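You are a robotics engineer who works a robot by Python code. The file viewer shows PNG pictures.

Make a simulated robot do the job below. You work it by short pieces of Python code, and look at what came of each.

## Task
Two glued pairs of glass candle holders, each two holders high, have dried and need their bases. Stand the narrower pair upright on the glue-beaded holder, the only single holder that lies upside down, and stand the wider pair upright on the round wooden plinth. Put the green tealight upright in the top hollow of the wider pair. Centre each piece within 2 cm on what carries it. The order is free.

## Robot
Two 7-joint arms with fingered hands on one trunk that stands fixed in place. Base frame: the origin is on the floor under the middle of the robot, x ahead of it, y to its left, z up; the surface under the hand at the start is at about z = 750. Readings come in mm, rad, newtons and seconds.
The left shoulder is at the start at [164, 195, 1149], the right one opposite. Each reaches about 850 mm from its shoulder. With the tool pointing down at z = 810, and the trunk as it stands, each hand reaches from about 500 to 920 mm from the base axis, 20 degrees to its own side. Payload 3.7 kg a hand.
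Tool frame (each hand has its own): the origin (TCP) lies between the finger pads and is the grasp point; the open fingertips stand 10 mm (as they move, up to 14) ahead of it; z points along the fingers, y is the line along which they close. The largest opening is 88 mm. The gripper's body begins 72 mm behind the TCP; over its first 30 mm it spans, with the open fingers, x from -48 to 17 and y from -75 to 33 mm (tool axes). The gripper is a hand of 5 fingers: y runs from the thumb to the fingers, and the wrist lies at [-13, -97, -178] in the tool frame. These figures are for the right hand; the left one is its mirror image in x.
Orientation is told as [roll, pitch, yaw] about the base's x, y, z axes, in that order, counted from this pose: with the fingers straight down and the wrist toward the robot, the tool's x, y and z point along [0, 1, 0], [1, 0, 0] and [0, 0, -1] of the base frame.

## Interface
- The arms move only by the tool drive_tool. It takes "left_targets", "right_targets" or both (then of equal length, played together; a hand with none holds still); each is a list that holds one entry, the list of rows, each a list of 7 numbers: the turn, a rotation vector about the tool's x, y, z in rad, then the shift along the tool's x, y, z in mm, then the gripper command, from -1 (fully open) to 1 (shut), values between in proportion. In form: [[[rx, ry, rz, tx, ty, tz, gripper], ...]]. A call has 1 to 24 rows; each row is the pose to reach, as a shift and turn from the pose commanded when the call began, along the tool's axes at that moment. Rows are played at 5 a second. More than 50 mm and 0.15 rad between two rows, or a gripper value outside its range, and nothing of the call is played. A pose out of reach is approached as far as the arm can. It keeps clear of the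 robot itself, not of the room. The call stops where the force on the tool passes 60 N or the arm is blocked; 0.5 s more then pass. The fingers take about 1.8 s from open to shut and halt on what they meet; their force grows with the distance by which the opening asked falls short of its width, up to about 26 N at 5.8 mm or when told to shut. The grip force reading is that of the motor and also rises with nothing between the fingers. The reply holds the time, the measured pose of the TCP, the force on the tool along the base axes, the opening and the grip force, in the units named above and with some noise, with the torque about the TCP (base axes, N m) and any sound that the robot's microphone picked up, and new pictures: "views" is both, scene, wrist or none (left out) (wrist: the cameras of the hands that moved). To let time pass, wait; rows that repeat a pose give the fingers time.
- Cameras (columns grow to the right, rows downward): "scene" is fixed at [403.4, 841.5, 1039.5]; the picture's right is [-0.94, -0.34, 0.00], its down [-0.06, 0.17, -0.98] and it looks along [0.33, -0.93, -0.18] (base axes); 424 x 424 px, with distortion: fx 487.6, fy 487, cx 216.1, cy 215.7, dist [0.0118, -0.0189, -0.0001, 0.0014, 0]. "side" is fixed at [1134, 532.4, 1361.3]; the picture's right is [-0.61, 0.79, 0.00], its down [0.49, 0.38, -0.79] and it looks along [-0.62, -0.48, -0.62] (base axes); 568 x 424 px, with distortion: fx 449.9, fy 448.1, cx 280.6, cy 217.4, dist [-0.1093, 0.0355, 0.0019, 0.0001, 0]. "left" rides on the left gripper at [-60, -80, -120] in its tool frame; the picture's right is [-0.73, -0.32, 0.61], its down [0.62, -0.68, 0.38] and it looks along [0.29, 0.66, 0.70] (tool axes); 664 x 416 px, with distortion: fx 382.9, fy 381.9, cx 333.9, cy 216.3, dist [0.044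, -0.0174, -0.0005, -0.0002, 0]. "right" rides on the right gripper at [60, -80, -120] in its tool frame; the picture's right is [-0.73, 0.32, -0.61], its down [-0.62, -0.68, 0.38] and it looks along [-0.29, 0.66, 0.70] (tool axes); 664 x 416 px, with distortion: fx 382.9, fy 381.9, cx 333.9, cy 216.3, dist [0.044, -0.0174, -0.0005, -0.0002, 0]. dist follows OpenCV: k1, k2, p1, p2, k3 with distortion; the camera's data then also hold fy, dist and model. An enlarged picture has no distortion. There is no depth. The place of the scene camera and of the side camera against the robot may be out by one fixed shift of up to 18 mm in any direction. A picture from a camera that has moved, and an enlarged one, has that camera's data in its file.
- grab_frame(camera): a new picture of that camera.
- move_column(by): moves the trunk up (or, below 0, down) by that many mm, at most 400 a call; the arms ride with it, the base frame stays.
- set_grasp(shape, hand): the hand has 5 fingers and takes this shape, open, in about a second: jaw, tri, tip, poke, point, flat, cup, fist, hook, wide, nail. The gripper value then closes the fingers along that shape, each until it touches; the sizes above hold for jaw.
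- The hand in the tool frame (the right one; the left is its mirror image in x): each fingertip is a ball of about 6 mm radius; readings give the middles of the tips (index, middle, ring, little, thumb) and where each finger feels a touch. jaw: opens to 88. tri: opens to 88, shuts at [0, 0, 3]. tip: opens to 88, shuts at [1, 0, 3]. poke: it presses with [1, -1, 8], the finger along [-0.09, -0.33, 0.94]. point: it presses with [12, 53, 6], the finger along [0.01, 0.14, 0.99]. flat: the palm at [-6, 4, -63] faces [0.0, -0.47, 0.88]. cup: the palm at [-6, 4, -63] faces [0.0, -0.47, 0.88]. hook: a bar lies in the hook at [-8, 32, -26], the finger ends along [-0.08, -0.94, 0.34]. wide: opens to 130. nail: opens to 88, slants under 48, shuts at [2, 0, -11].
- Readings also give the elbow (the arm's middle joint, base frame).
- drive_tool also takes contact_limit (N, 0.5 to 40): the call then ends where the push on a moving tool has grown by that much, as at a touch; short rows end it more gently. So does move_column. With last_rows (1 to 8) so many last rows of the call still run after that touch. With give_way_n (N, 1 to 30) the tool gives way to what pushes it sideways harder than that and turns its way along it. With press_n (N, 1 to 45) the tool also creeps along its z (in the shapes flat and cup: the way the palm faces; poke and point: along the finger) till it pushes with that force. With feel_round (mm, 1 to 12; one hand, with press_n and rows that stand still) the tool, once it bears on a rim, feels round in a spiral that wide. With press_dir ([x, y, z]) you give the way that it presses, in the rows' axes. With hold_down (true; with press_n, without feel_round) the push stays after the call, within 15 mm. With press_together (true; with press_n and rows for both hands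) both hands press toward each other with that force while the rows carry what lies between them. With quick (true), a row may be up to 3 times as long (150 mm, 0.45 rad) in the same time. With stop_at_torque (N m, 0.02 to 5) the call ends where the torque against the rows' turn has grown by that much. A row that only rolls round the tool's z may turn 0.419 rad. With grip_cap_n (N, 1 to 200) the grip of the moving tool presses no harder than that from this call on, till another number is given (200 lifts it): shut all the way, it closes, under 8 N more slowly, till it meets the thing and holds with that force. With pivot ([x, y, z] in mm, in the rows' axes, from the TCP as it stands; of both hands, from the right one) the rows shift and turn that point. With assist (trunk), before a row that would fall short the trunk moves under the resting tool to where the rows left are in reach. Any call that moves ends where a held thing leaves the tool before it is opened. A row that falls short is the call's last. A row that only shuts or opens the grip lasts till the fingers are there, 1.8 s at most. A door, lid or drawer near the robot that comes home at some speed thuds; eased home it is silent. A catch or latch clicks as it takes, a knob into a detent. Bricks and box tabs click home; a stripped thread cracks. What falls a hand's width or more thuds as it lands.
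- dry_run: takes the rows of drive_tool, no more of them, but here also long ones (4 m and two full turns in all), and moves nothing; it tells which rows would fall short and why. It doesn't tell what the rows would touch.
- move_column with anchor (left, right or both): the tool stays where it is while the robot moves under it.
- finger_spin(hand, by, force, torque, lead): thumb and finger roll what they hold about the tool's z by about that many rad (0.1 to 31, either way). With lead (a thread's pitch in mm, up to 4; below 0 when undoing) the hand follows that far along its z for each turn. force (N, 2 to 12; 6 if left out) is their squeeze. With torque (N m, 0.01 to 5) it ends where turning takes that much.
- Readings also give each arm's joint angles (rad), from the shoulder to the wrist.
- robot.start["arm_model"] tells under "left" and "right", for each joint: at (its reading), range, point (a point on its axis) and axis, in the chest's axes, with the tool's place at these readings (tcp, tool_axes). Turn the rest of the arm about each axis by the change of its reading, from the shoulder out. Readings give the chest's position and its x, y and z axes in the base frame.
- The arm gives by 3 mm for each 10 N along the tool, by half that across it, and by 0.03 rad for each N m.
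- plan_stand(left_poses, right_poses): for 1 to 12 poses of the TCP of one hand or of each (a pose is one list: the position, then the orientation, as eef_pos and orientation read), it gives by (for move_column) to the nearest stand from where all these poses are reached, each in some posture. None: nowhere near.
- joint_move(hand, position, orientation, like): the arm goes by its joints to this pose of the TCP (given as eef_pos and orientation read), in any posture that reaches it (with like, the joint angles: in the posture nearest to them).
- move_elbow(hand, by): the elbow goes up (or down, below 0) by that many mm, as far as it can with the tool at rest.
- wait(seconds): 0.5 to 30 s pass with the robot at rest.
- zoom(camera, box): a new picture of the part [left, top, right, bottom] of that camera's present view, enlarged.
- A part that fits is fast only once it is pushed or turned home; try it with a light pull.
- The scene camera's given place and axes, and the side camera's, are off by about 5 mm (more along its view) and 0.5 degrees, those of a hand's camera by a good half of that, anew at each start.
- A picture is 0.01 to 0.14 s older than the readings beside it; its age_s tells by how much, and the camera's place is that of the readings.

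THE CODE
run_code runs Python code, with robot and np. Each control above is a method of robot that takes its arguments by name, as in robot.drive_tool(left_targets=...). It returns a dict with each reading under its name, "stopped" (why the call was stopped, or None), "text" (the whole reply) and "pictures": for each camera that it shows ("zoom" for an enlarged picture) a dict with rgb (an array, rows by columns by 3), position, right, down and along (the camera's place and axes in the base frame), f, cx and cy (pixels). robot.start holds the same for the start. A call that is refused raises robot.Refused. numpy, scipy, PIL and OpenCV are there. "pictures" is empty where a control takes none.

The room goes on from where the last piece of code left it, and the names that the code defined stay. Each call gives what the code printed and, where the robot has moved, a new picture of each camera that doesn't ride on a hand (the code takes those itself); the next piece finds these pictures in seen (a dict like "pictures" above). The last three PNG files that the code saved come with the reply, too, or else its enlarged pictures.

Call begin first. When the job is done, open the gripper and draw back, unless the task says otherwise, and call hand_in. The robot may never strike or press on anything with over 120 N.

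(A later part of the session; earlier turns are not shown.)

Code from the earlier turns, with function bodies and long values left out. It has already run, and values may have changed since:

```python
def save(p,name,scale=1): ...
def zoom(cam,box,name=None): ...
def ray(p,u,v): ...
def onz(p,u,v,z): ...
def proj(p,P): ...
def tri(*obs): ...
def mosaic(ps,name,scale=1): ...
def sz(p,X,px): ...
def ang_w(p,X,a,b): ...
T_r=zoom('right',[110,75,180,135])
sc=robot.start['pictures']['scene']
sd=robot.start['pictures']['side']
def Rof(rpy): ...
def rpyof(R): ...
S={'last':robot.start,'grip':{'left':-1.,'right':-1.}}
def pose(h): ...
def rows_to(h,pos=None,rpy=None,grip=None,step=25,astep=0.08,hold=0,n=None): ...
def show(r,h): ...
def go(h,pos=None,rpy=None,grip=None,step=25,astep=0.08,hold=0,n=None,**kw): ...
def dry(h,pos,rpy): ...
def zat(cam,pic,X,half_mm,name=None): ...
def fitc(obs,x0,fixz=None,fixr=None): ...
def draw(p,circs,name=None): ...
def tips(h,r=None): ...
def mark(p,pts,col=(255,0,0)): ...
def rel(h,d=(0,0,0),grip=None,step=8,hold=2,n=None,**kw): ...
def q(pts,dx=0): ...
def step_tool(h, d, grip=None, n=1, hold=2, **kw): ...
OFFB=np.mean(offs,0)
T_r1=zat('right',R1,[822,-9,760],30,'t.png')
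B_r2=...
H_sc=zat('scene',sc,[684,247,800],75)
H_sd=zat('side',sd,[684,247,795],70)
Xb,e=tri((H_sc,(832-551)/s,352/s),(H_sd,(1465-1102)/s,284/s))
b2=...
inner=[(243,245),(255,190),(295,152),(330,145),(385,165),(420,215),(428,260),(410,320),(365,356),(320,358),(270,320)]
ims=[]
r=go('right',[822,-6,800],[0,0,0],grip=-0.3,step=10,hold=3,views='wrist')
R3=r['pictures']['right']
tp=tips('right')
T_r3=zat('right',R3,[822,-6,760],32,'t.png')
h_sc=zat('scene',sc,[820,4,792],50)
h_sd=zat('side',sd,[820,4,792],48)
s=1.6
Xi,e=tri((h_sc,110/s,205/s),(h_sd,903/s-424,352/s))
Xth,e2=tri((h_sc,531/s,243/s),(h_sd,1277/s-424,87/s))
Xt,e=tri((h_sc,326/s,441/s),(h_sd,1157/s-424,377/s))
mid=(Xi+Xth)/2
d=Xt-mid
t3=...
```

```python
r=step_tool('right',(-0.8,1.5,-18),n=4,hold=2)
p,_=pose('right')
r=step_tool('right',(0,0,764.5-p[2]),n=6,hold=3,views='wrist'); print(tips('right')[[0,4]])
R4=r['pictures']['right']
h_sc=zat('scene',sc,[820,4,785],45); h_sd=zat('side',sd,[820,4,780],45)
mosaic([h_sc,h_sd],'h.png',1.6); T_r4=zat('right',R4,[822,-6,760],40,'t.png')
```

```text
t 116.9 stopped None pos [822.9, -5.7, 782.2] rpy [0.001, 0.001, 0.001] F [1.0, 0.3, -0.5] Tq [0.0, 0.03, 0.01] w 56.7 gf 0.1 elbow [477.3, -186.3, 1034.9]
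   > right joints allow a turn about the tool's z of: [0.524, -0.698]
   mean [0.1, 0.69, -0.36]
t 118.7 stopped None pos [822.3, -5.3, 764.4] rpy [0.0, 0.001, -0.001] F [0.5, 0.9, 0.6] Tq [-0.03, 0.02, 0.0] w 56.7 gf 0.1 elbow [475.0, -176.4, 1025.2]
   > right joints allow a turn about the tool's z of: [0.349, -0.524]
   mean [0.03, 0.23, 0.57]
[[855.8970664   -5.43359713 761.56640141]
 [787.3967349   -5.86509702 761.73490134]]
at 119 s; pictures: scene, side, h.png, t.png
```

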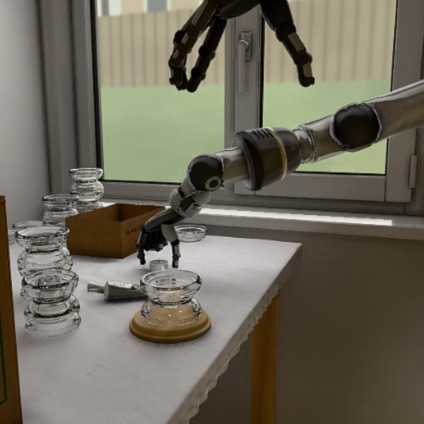

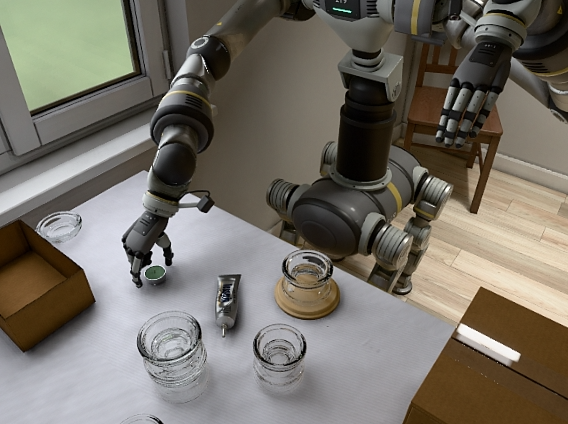

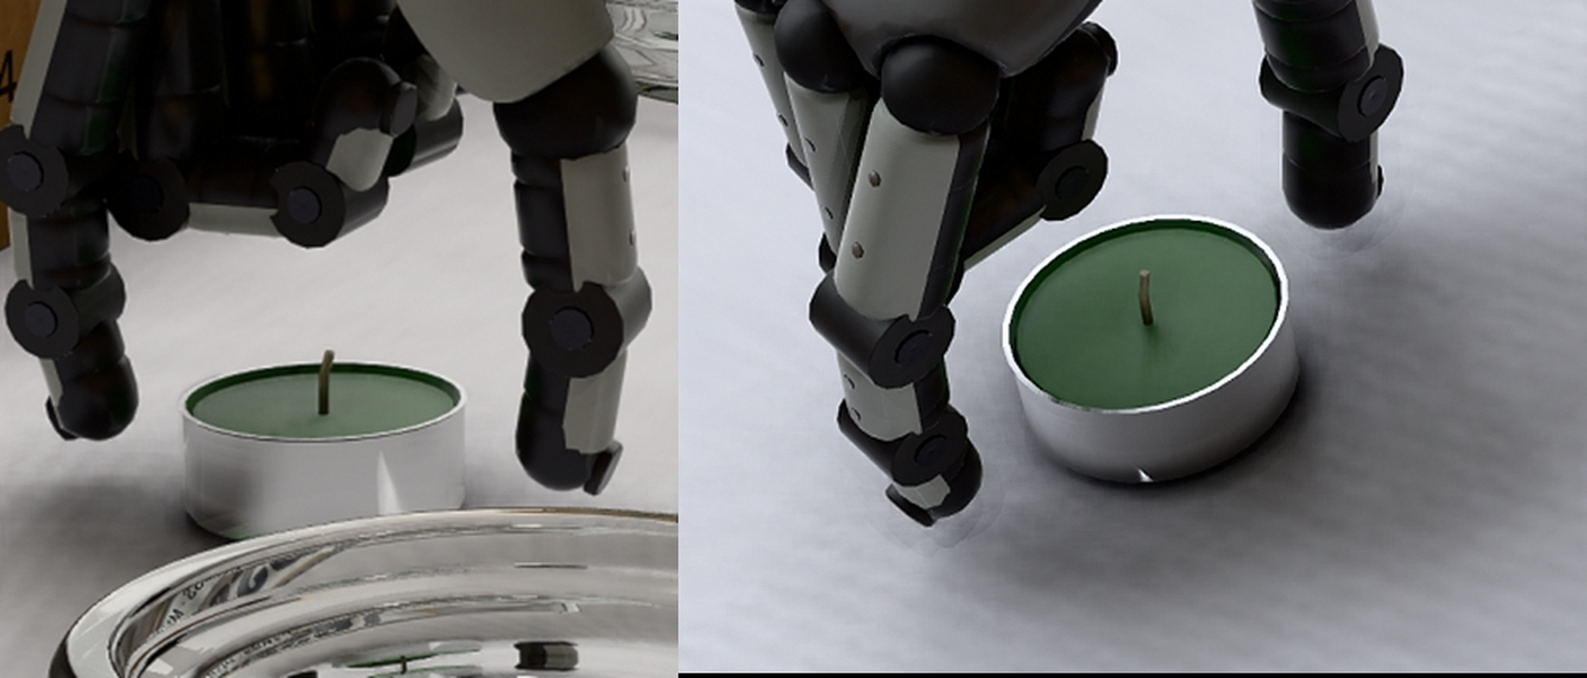

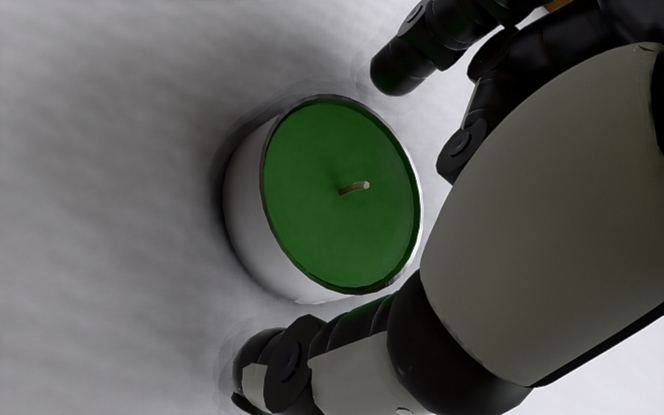

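```python
s=1.6
Xi,e=tri((h_sc,96/s,398/s),(h_sd,940/s-424,478/s)); Xth,e2=tri((h_sc,559/s,447/s),(h_sd,1329/s-424,185/s))
Xt,e=tri((h_sc,324/s,401/s),(h_sd,1145/s-424,314/s)); d=Xt-(Xi+Xth)/2; print('d',d)
r=step_tool('right',(np.clip(d[0],-1.5,1.5),np.clip(d[1],-1.5,1.5),0),hold=2)
r=step_tool('right',(0,0,0),grip=0.4,hold=4,grip_cap_n=5); print(r['right_fingertips'])
pT_grasp=np.array(r['right_eef_pos'])
h1=zat('scene',sc,[820,4,785],45)
if 33<r['right_width']<41:
    r=step_tool('right',(0,0,12),n=4,hold=3,views='wrist')
h_sc=zat('scene',sc,[820,4,790],45); h_sd=zat('side',sd,[820,4,790],45)
mosaic([h1,h_sc,h_sd],'h.png',1.3)
```

```text
d [-0.51401681  1.34465363  3.23534919]
t 119.4 stopped None pos [823.2, -4.9, 764.2] rpy [0.001, 0.001, -0.001] F [0.4, 0.5, 0.4] Tq [0.02, -0.04, 0.05] w 56.7 gf 0.2 elbow [472.9, -174.5, 1028.3]
   > right joints allow a turn about the tool's z of: [0.349, -0.524]
   mean [-0.08, -0.24, 0.08]
t 121.5 stopped None pos [823.2, -4.9, 764.3] rpy [0.001, 0.001, -0.001] F [-0.1, -0.3, -0.1] Tq [0.0, 0.01, -0.02] w 31.3 gf 3.5 elbow [472.9, -174.5, 1028.3]
   > right_touch: [[1.3, 17.6, 3.7], -, -, -, [0.1, -19.5, 3.5]]
   > right joints allow a turn about the tool's z of: [0.349, -0.524]
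   mean [-0.13, -0.08, -0.05]
[[0.4, 21.0, 3.3], [-7.0, -3.0, -46.4], [-20.9, -4.9, -52.3], [-31.1, -6.5, -57.2], [0.0, -25.2, 3.2]]
at 122 s; pictures: scene, side, h.png
```

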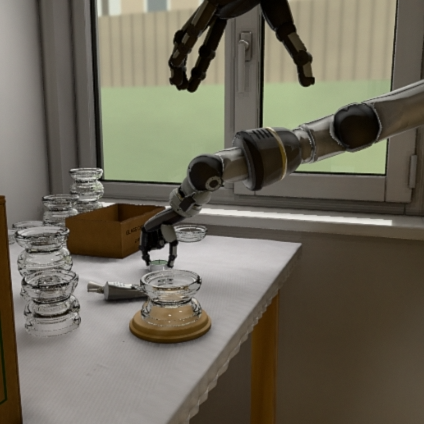

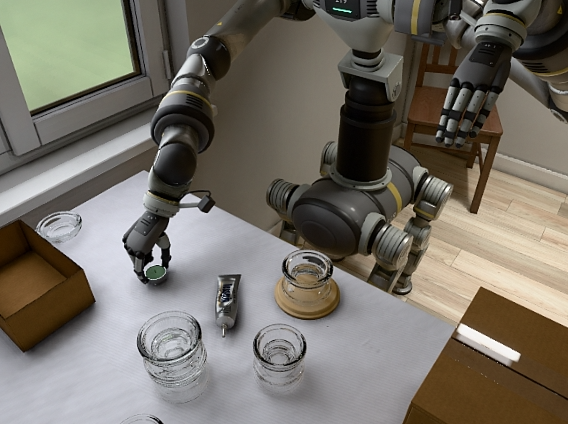

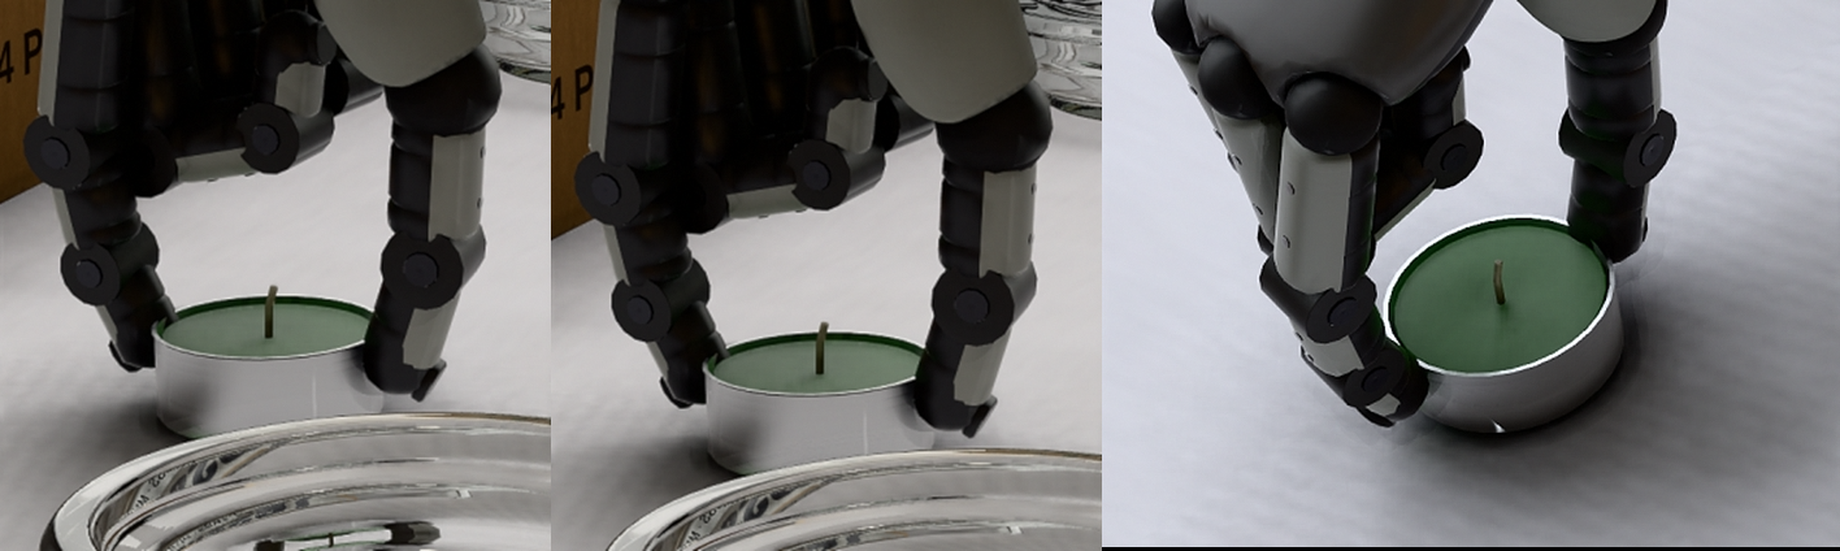

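```python
r=step_tool('right',(0,0,10),n=5,hold=3); 
h1=zat('side',sd,[820,4,795],45)
if r['stopped'] is None and 'right_touch' in r:
    r=step_tool('right',(0,0,30),n=5,hold=3,views='wrist'); print(r['right_fingertips'])
h_sc=zat('scene',sc,[820,4,820],45); h_sd=zat('side',sd,[820,4,820],45)
mosaic([h1,h_sc,h_sd],'h.png',1.3)
```

```text
t 123.2 stopped None pos [822.4, -4.1, 773.6] rpy [0.001, 0.001, -0.001] F [0.1, 0.0, -0.2] Tq [-0.02, 0.01, -0.01] w 31.9 gf 2.9 elbow [479.1, -181.2, 1035.9]
   > right_touch: [[0.3, 18.4, 3.2], -, -, -, [0.7, -19.6, 2.8]]
   > right joints allow a turn about the tool's z of: [0.524, -0.524]
   mean [0.03, 0.43, -0.1]
t 124.9 stopped None pos [822.3, -4.3, 806.0] rpy [0.001, 0.001, -0.001] F [0.2, 0.4, 1.6] Tq [0.02, 0.02, 0.02] w 31.9 gf 2.7 elbow [484.5, -195.5, 1045.3]
   > right_touch: [[0.6, 18.5, 3.3], -, -, -, [1.0, -19.8, 3.1]]
   > right joints allow a turn about the tool's z of: [0.524, -0.873]
   mean [0.31, 0.21, 0.06]
[[-0.1, 20.3, 2.9], [-7.3, -3.9, -44.6], [-21.4, -4.5, -52.3], [-31.5, -5.7, -56.2], [0.0, -25.2, 3.2]]
at 125 s; pictures: scene, side
```

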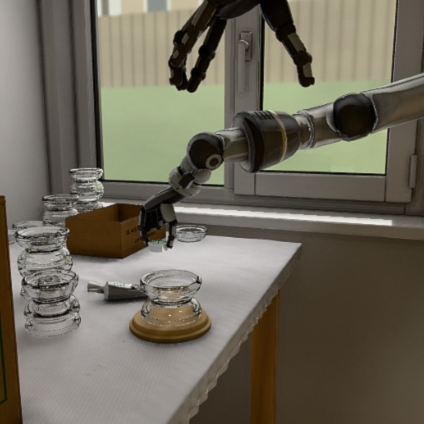

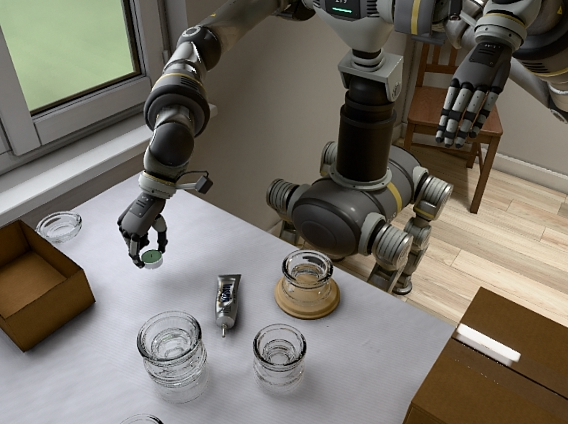

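```python
r=step_tool('right',(0,0,60),n=6,hold=1)
assert 'right_touch' in r
r=go('right',[686,235.5,866],[0,0,0],step=14,hold=2)
r=step_tool('right',(0,0,-18),n=3,hold=3,views='wrist'); R5=r['pictures']['right']
H_sc=zat('scene',sc,[682,244,840],55); H_sd=zat('side',sd,[682,244,840],55)
mosaic([H_sc,H_sd],'h2.png',1.6); H_r=zat('right',R5,[686,236,822],55,'r2.png')
```

```text
t 126.6 stopped None pos [821.2, -4.3, 865.4] rpy [0.001, 0.001, -0.001] F [-0.2, 0.3, -0.3] Tq [0.04, 0.02, 0.04] w 31.9 gf 3.2 elbow [488.4, -213.7, 1075.2]
   > right_touch: [[1.7, 18.4, 3.0], -, -, -, [1.2, -19.4, 3.1]]
   > right joints allow a turn about the tool's z of: [0.698, -1.047]
   mean None
t 131.1 stopped None pos [687.9, 235.7, 866.1] rpy [-0.008, -0.001, -0.001] F [0.2, 0.4, 0.4] Tq [-0.02, 0.01, 0.04] w 31.9 gf 3.5 elbow [457.3, -50.8, 1072.5]
   > right_touch: [[0.4, 18.0, 3.1], -, -, -, [0.6, -20.3, 3.3]]
   > right joints allow a turn about the tool's z of: [0.0, -1.571]
t 132.4 stopped None pos [688.4, 236.6, 846.6] rpy [-0.008, -0.001, -0.001] F [0.6, -0.2, 0.4] Tq [0.01, 0.0, 0.01] w 31.9 gf 3.0 elbow [451.5, -46.0, 1062.7]
   > right_touch: [[0.6, 18.0, 1.9], -, -, -, [1.4, -19.4, 3.2]]
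   > right joints allow a turn about the tool's z of: [0.0, -1.396]
   mean [0.09, 0.06, -0.02]
at 132 s; pictures: scene, side, h2.png, r2.png
```

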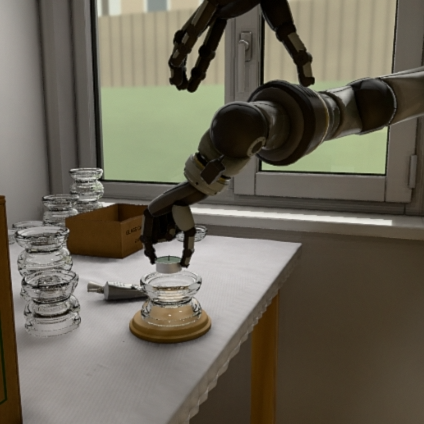

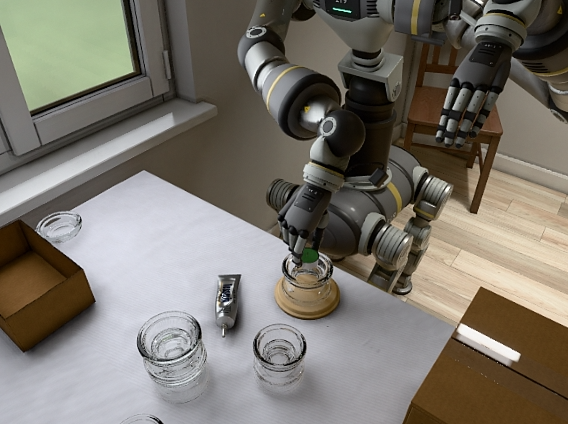

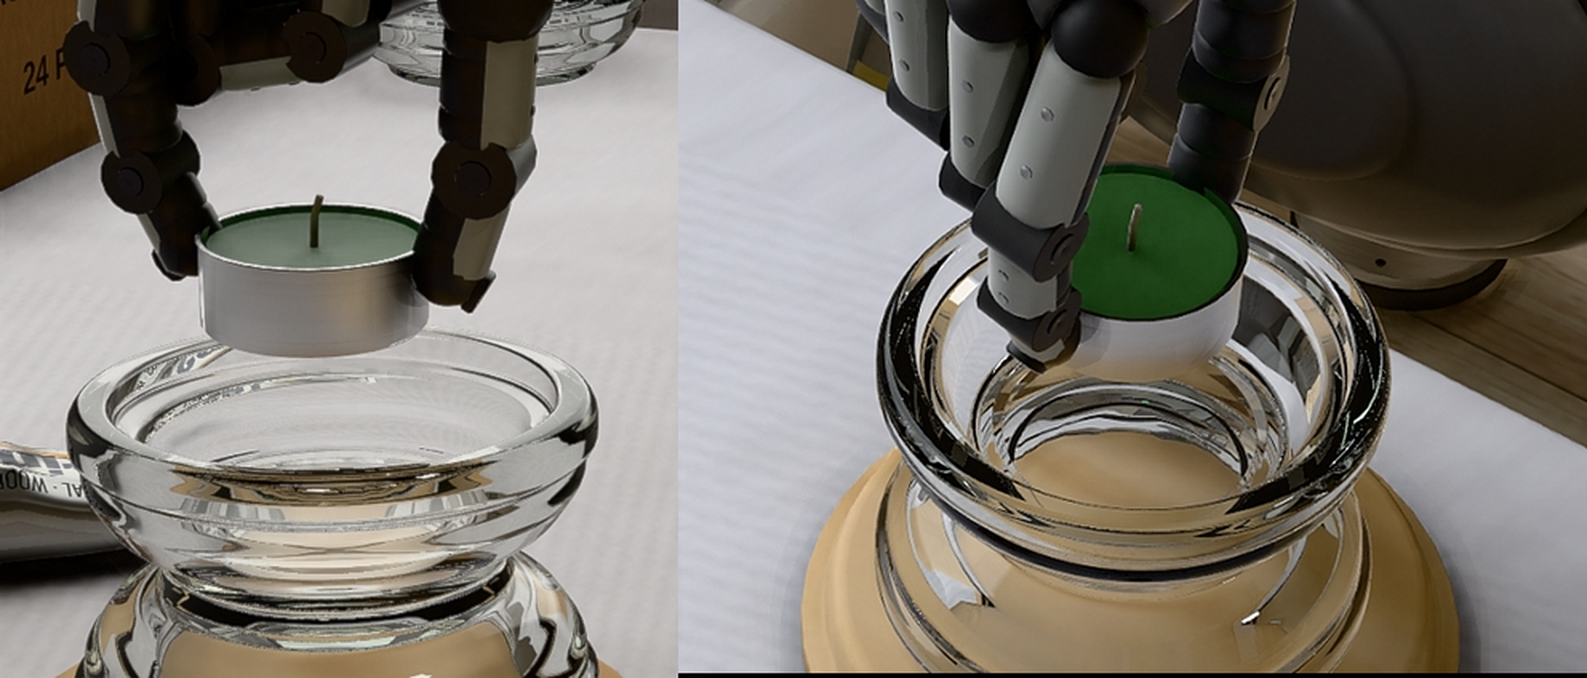

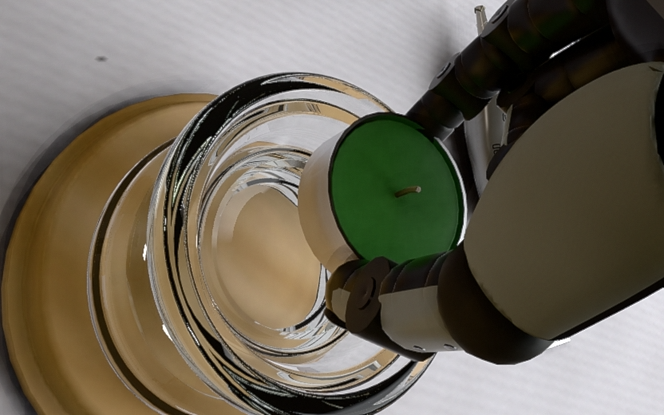

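```python
s=1.6
Xt,e=tri((H_sc,315/s,237/s),(H_sd,1133/s-424,241/s)); Xb,e2=tri((H_sc,333/s,400/s),(H_sd,1134/s-424,352/s)); print(Xt,Xb,e,e2)
d=Xb-Xt; print(d)
r=step_tool('right',(d[0],d[1],-14),n=5,hold=3,views='wrist'); R5=r['pictures']['right']
H_sc=zat('scene',sc,[682,244,835],52); H_sd=zat('side',sd,[682,244,835],52)
mosaic([H_sc,H_sd],'h3.png',1.6); H_r=zat('right',R5,[686,236,822],55,'r3.png')
```

```text
[684.7903857  243.97436773 859.90022093] [682.16760667 243.6771826  832.53677771] [3.1912323132283427, 3.1912323132283804] [3.201190776589801, 3.2011907765899155]
[ -2.62277904  -0.29718512 -27.36344323]
t 134.1 stopped None pos [686.0, 236.5, 832.3] rpy [-0.008, -0.001, -0.001] F [0.2, -0.4, 0.0] Tq [-0.01, 0.0, 0.01] w 31.9 gf 3.2 elbow [447.5, -45.5, 1056.9]
   > right_touch: [[1.3, 17.3, 3.4], -, -, -, [1.5, -19.9, 2.9]]
   > right joints allow a turn about the tool's z of: [0.0, -1.396]
   mean [-0.28, 0.05, -0.53]
at 134 s; pictures: scene, side, h3.png, r3.png
```

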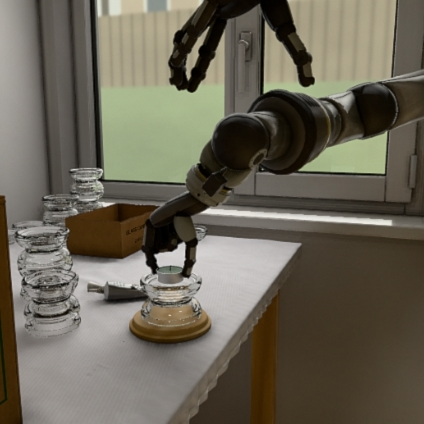

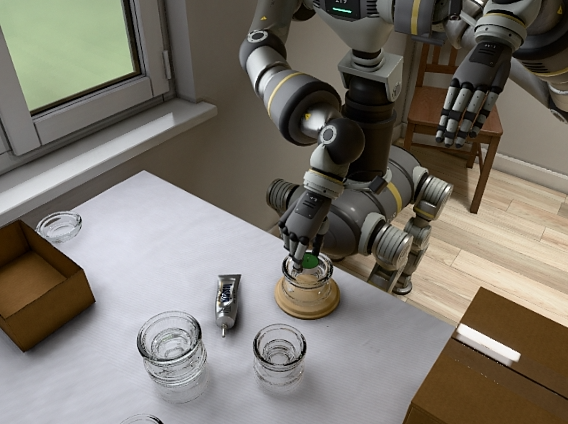

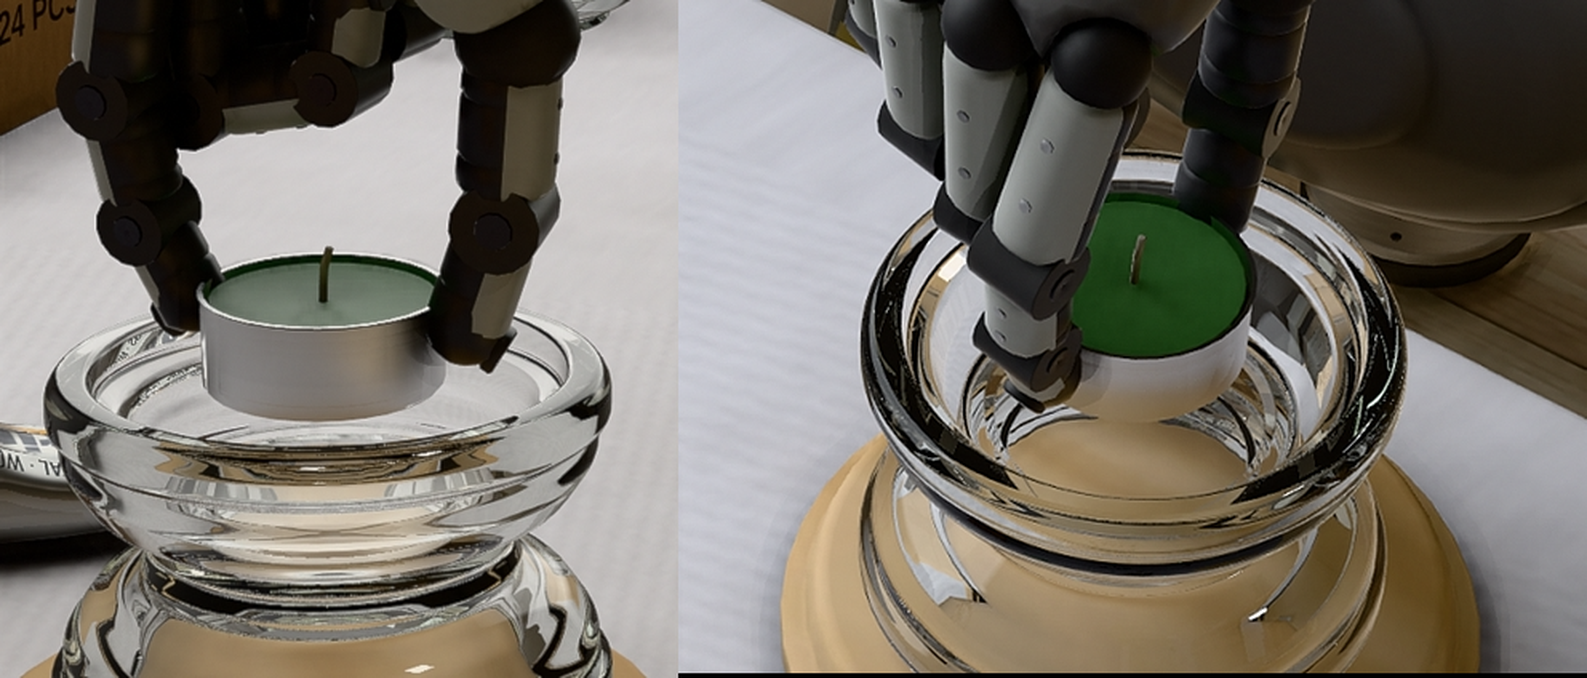

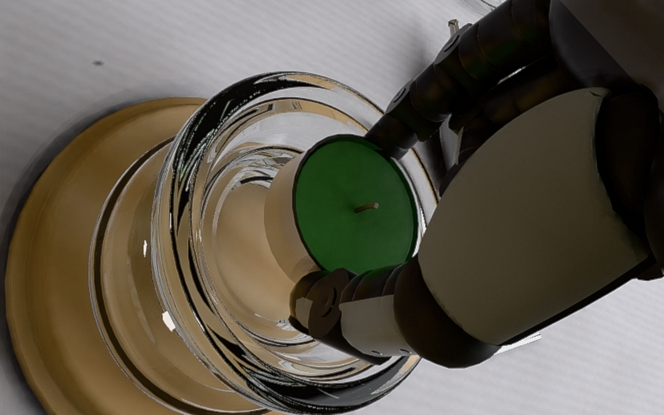

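```python
r=step_tool('right',(0,0,-9),n=5,hold=2)
r=step_tool('right',(0,0,-14),n=20,hold=0,contact_limit=2)
r2=robot.wait(seconds=0.8); S['last']=r2; show(r2,'right'); print(r2.get('right_mean force'),r2['right_fingertips'])
H_sc=zat('scene',sc,[682,244,828],52); H_sd=zat('side',sd,[682,244,828],52)
R5=robot.grab_frame(camera='right')['pictures']['right']
mosaic([H_sc,H_sd],'h4.png',1.6); H_r=zat('right',R5,[686,236,815],55,'r4.png')
```

```text
t 135.6 stopped None pos [685.9, 236.7, 822.8] rpy [-0.008, -0.001, -0.001] F [-0.2, 0.3, -0.7] Tq [0.02, -0.02, 0.03] w 31.9 gf 2.7 elbow [444.1, -44.7, 1050.8]
   > right_touch: [[1.9, 16.9, 3.3], -, -, -, [1.2, -20.0, 2.5]]
   > right joints allow a turn about the tool's z of: [0.0, -1.396]
   mean [0.05, 0.09, 0.04]
t 139.1 stopped stopped in row 15 (right hand): the force on the tool changed by as much as was asked; the commanded pose now lies on the row's line, as far along as the tool got pos [686.3, 237.0, 814.8] rpy [-0.008, -0.001, -0.001] F [0.1, -0.2, 1.2] Tq [0.01, 0.04, 0.02] w 31.8 gf 2.6 elbow [447.9, -43.2, 1050.3]
   > right_touch: [[1.2, 16.8, 3.2], -, -, -, [0.2, -20.6, 2.5]]
   > right joints allow a turn about the tool's z of: [0.0, -1.396]
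   > stopped in row 15 (right hand): the force on the tool changed by as much as was asked; the commanded pose now lies on the row's line, as far along as the tool got
   mean None
t 139.9 stopped None pos [686.3, 236.9, 814.8] rpy [-0.008, -0.001, -0.001] F [-0.9, 0.1, -0.1] Tq [-0.01, 0.04, -0.01] w 31.8 gf 2.8 elbow [447.9, -43.2, 1050.3]
   > right_touch: [[0.7, 17.1, 3.3], -, -, -, [-0.8, -20.1, 3.5]]
[-0.23, -0.01, 0.55] [[-0.1, 20.3, 2.9], [-7.3, -3.9, -44.6], [-21.4, -4.5, -52.3], [-31.5, -5.7, -56.2], [-0.7, -25.2, 2.5]]
at 140 s; pictures: scene, side, h4.png, r4.png
```

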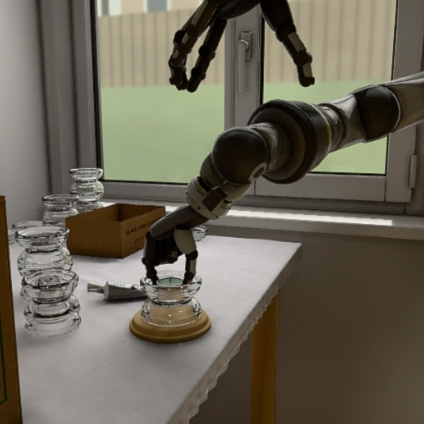

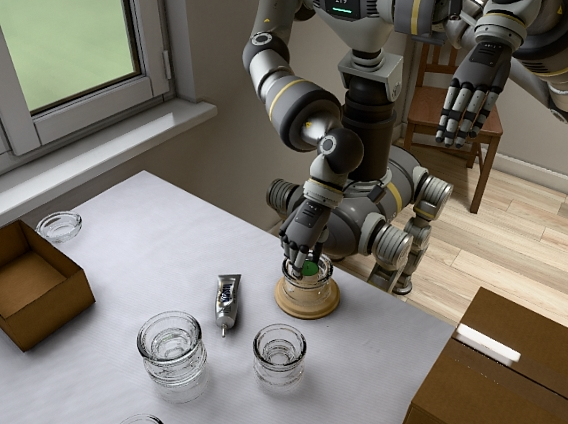

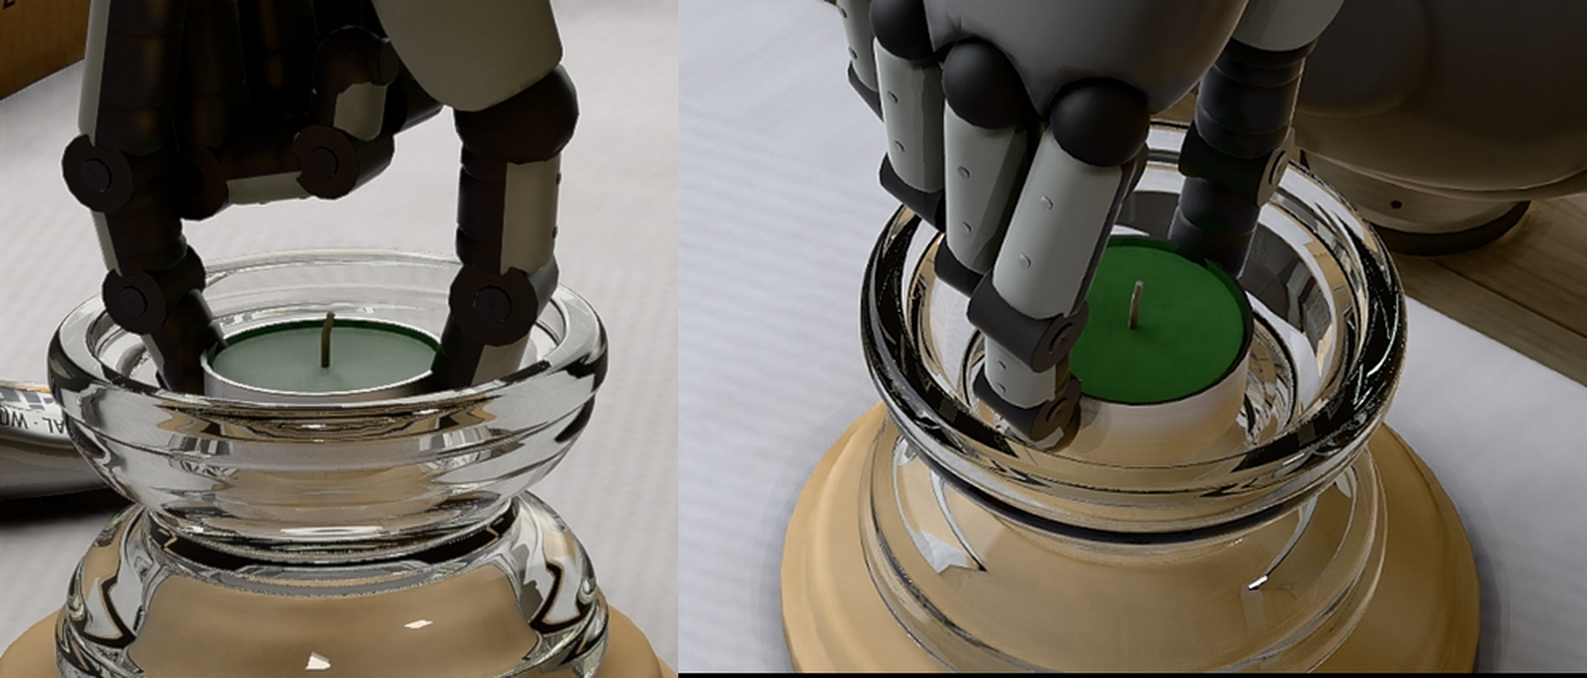

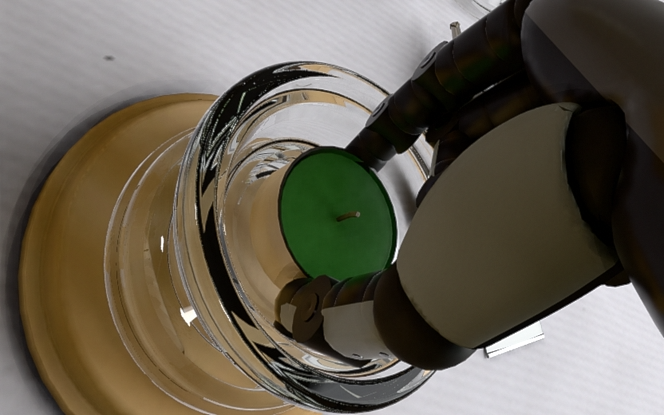

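```python
r=step_tool('right',(0,0,0),grip=0.06,hold=3); print(r['right_fingertips'])
r=step_tool('right',(-1,0,1.5),hold=3,views='wrist'); print(r['right_fingertips']); R5=r['pictures']['right']
H_sc=zat('scene',sc,[682,244,828],52); H_sd=zat('side',sd,[682,244,828],52)
mosaic([H_sc,H_sd],'h5.png',1.6); H_r=zat('right',R5,[686,236,815],55,'r5.png')
```

```text
t 142.4 stopped None pos [686.9, 236.5, 816.0] rpy [-0.008, -0.001, 0.001] F [-0.4, -1.0, 3.9] Tq [0.02, 0.03, 0.01] w 39.1 gf 0.1 elbow [442.2, -40.5, 1051.9]
   > right_touch: [[0.2, 29.9, 3.9], -, -, -, [2.3, -33.6, 4.0]]
   > right joints allow a turn about the tool's z of: [0.0, -1.396]
   mean [0.15, -0.46, 1.78]
[[0.2, 23.7, 2.7], [-6.9, -2.9, -46.8], [-21.4, -4.5, -52.3], [-31.5, -5.7, -56.2], [-1.3, -27.0, 3.6]]
t 143.7 stopped None pos [685.1, 235.4, 817.0] rpy [-0.008, -0.001, 0.001] F [0.5, 0.4, -0.1] Tq [0.0, 0.0, -0.03] w 37.9 gf 0.1 elbow [446.7, -41.4, 1047.1]
   > right joints allow a turn about the tool's z of: [0.0, -1.396]
   mean [0.7, -0.1, 3.03]
[[-0.4, 22.7, 3.5], [-6.9, -2.6, -40.6], [-21.3, -5.6, -47.9], [-31.1, -6.9, -52.7], [0.0, -25.9, 3.0]]
at 144 s; pictures: scene, side, h5.png, r5.png
```

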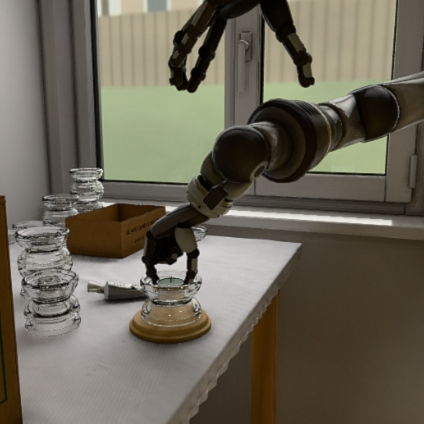

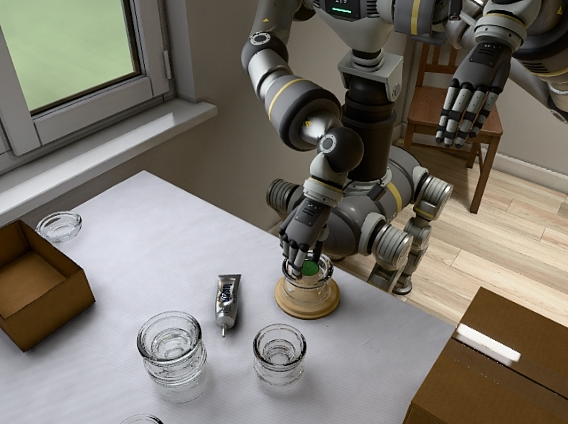

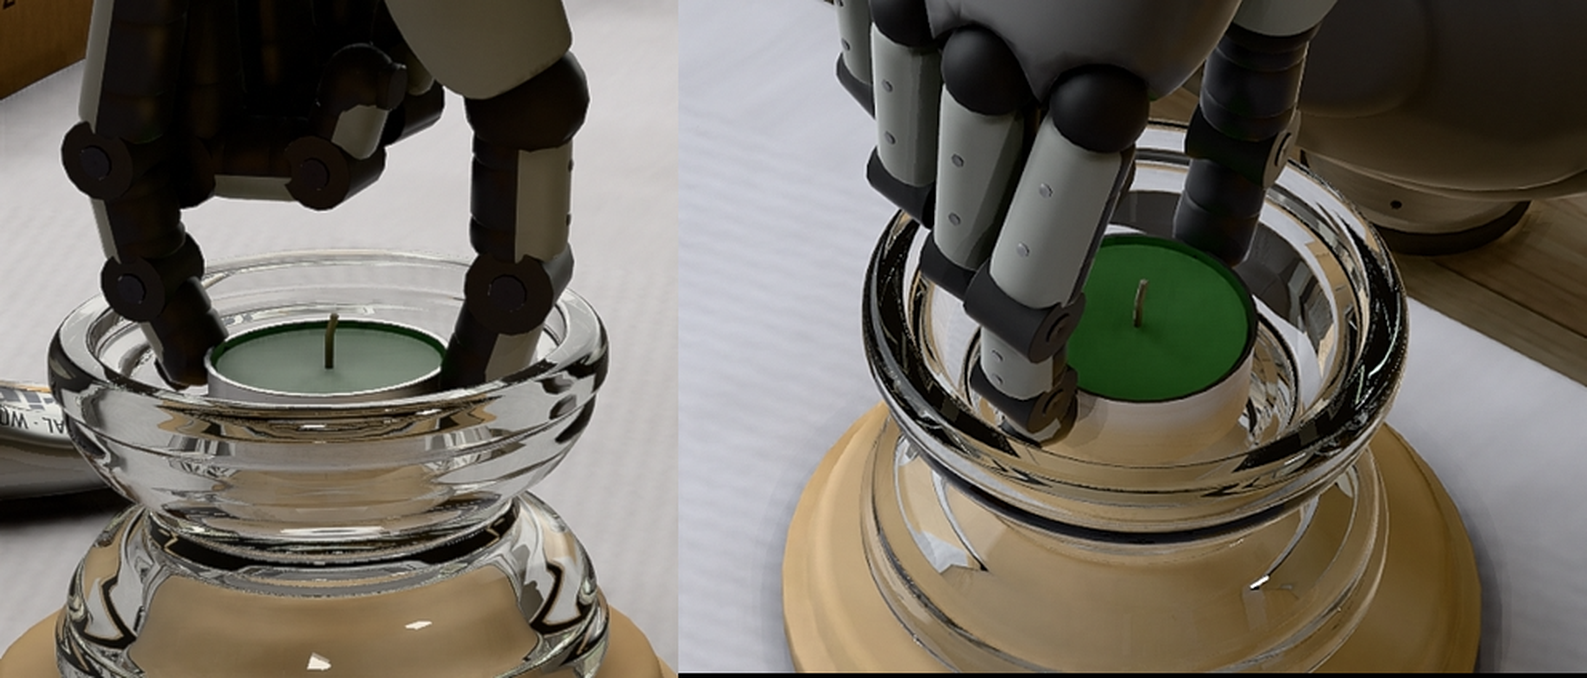

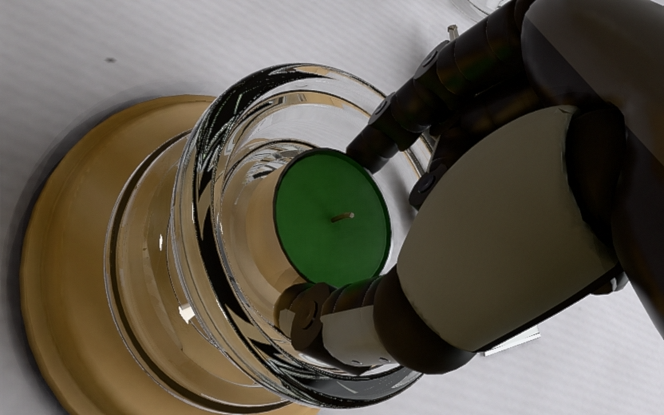

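```python
r=step_tool('right',(0,0,7),n=7,hold=2)
h1=zat('scene',sc,[682,244,828],52)
if 'right_touch' not in r:
    r=step_tool('right',(0,0,25),n=6,hold=1)
H_sc=zat('scene',sc,[682,244,828],52); H_sd=zat('side',sd,[682,244,828],52)
mosaic([h1,H_sc,H_sd],'h6.png',1.3)
```

```text
t 145.8 stopped None pos [685.7, 237.1, 823.7] rpy [-0.008, -0.001, -0.001] F [0.0, 0.7, 0.2] Tq [-0.02, 0.0, 0.04] w 41.7 gf 0.0 elbow [443.2, -43.8, 1054.2]
   > right joints allow a turn about the tool's z of: [0.0, -1.396]
   mean [0.21, -0.3, -0.09]
t 147.3 stopped None pos [685.2, 235.0, 848.8] rpy [-0.008, -0.001, -0.001] F [-0.4, 0.3, -0.1] Tq [-0.02, -0.01, 0.0] w 41.0 gf 0.0 elbow [453.7, -47.2, 1063.8]
   > right joints allow a turn about the tool's z of: [0.0, -1.571]
   mean None
at 147 s; pictures: scene, side, h6.png
```

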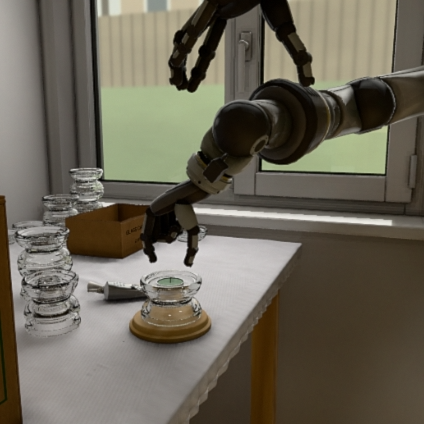

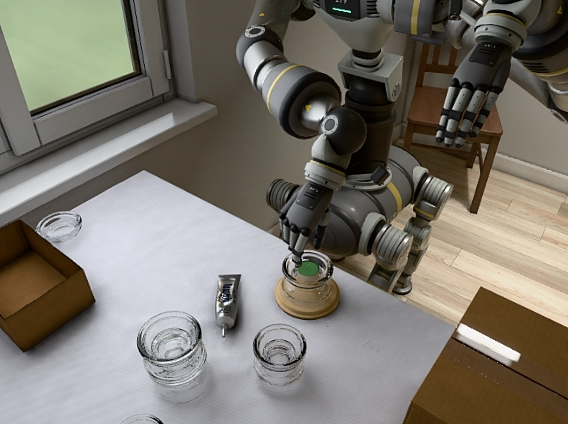

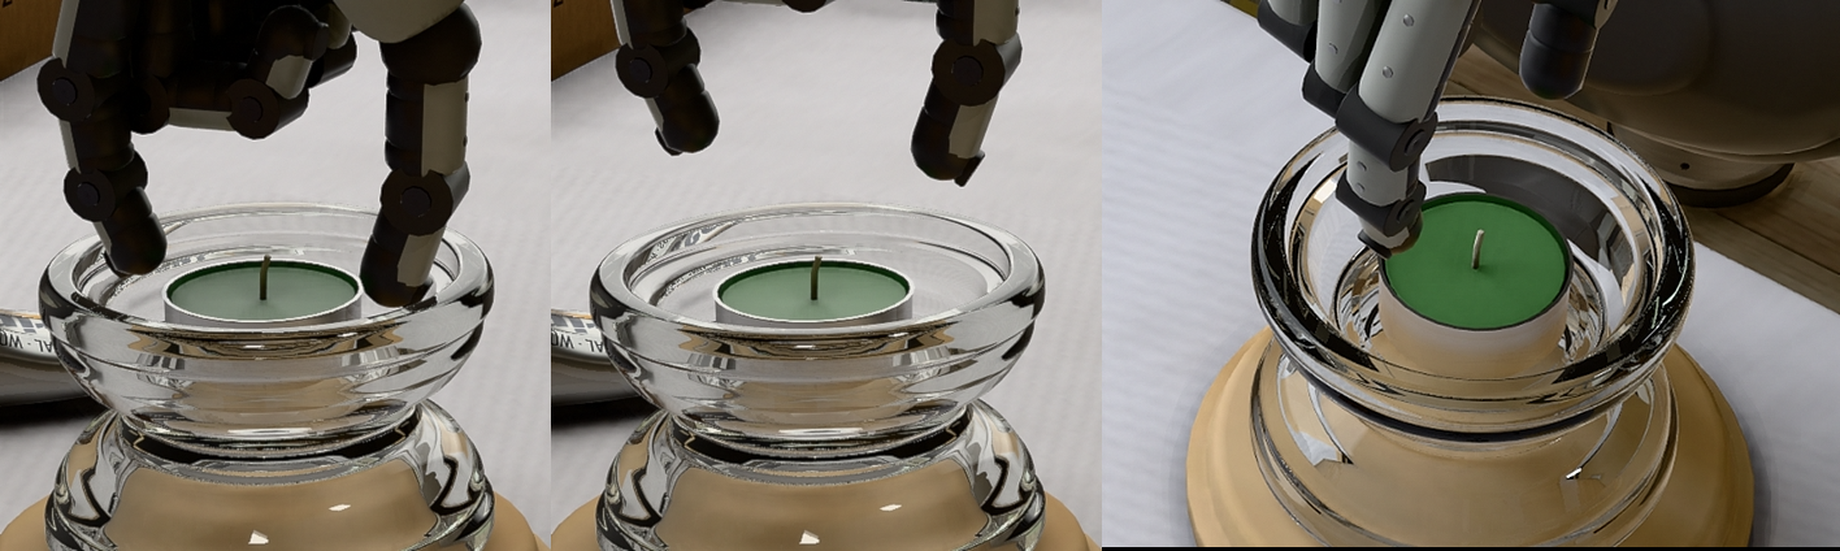

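```python
r=step_tool('right',(0,-20,50),n=4,hold=0)
r=go('right',[660,30,960],[0,0,0],grip=-1,step=25)
r=go('right',[590,-170,1040],[0,0,0],grip=-1,step=25,hold=1)
r=step_tool('left',(0,0,0),grip=-1,hold=1)
robot.wait(seconds=3)
F1=zat('scene',sc,[839,303,800],58); F2=zat('side',sd,[839,303,800],58)
F3=zat('scene',sc,[683,245,795],70); F4=zat('side',sd,[683,245,795],70)
mosaic([F1,F2],'f1.png',1.5); mosaic([F3,F4],'f2.png',1.5)
sc2=robot.grab_frame(camera='scene')['pictures']['scene']; sd2=robot.grab_frame(camera='side')['pictures']['side']
df=lambda a,b:{'rgb':np.clip(np.abs(a['rgb'].astype(int)-b['rgb'].astype(int))*3,0,255)}
mosaic([df(sc,sc2),df(sd,sd2)],'f3.png',1.4)
```

```text
t 148.5 stopped None pos [685.0, 217.0, 898.9] rpy [-0.008, -0.003, -0.001] F [1.3, 0.0, 0.4] Tq [-0.01, -0.05, 0.03] w 41.0 gf 0.0 elbow [471.1, -79.6, 1082.9]
   > right joints allow a turn about the tool's z of: [0.349, -1.745]
   mean None
t 150.5 stopped None pos [657.5, 29.6, 959.6] rpy [0.005, 0.002, -0.001] F [-0.2, -0.3, 0.3] Tq [0.04, -0.04, -0.02] w 82.0 gf 0.1 elbow [483.3, -281.2, 1100.0]
   > right joints allow a turn about the tool's z of: [2.269, -3.142]
t 152.9 stopped stopped in row 10 (right hand): the arm was blocked (forearm on something outside); the commanded pose is now the measured one pos [602.4, -131.7, 1024.1] rpy [-0.004, -0.002, 0.006] F [0.9, 0.4, 0.4] Tq [-0.02, -0.01, -0.01] w 82.0 gf 0.0 elbow [401.6, -428.2, 1135.5]
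   > right joints allow a turn about the tool's z of: [1.92, -4.014]
   > the right forearm leant on something, up to 18 N
   > stops so far: 1
   > stopped in row 10 (right hand): the arm was blocked (forearm on something outside); the commanded pose is now the measured one
t 154.3 stopped None pos [539.4, 381.5, 1067.8] rpy [-0.002, 0.001, 0.002] F [-0.7, 0.2, 0.0] Tq [-0.01, 0.01, -0.01] w 129.4 gf 0.1 elbow [235.7, 505.1, 1046.5]
   > left joints allow a turn about the tool's z of: [2.094, -0.698]
   > the right forearm leant on something, up to 9 N
   > stops so far: 1
   mean [0.09, 0.04, 0.17]
at 160 s; pictures: scene, side, f1.png, f2.png, f3.png
```

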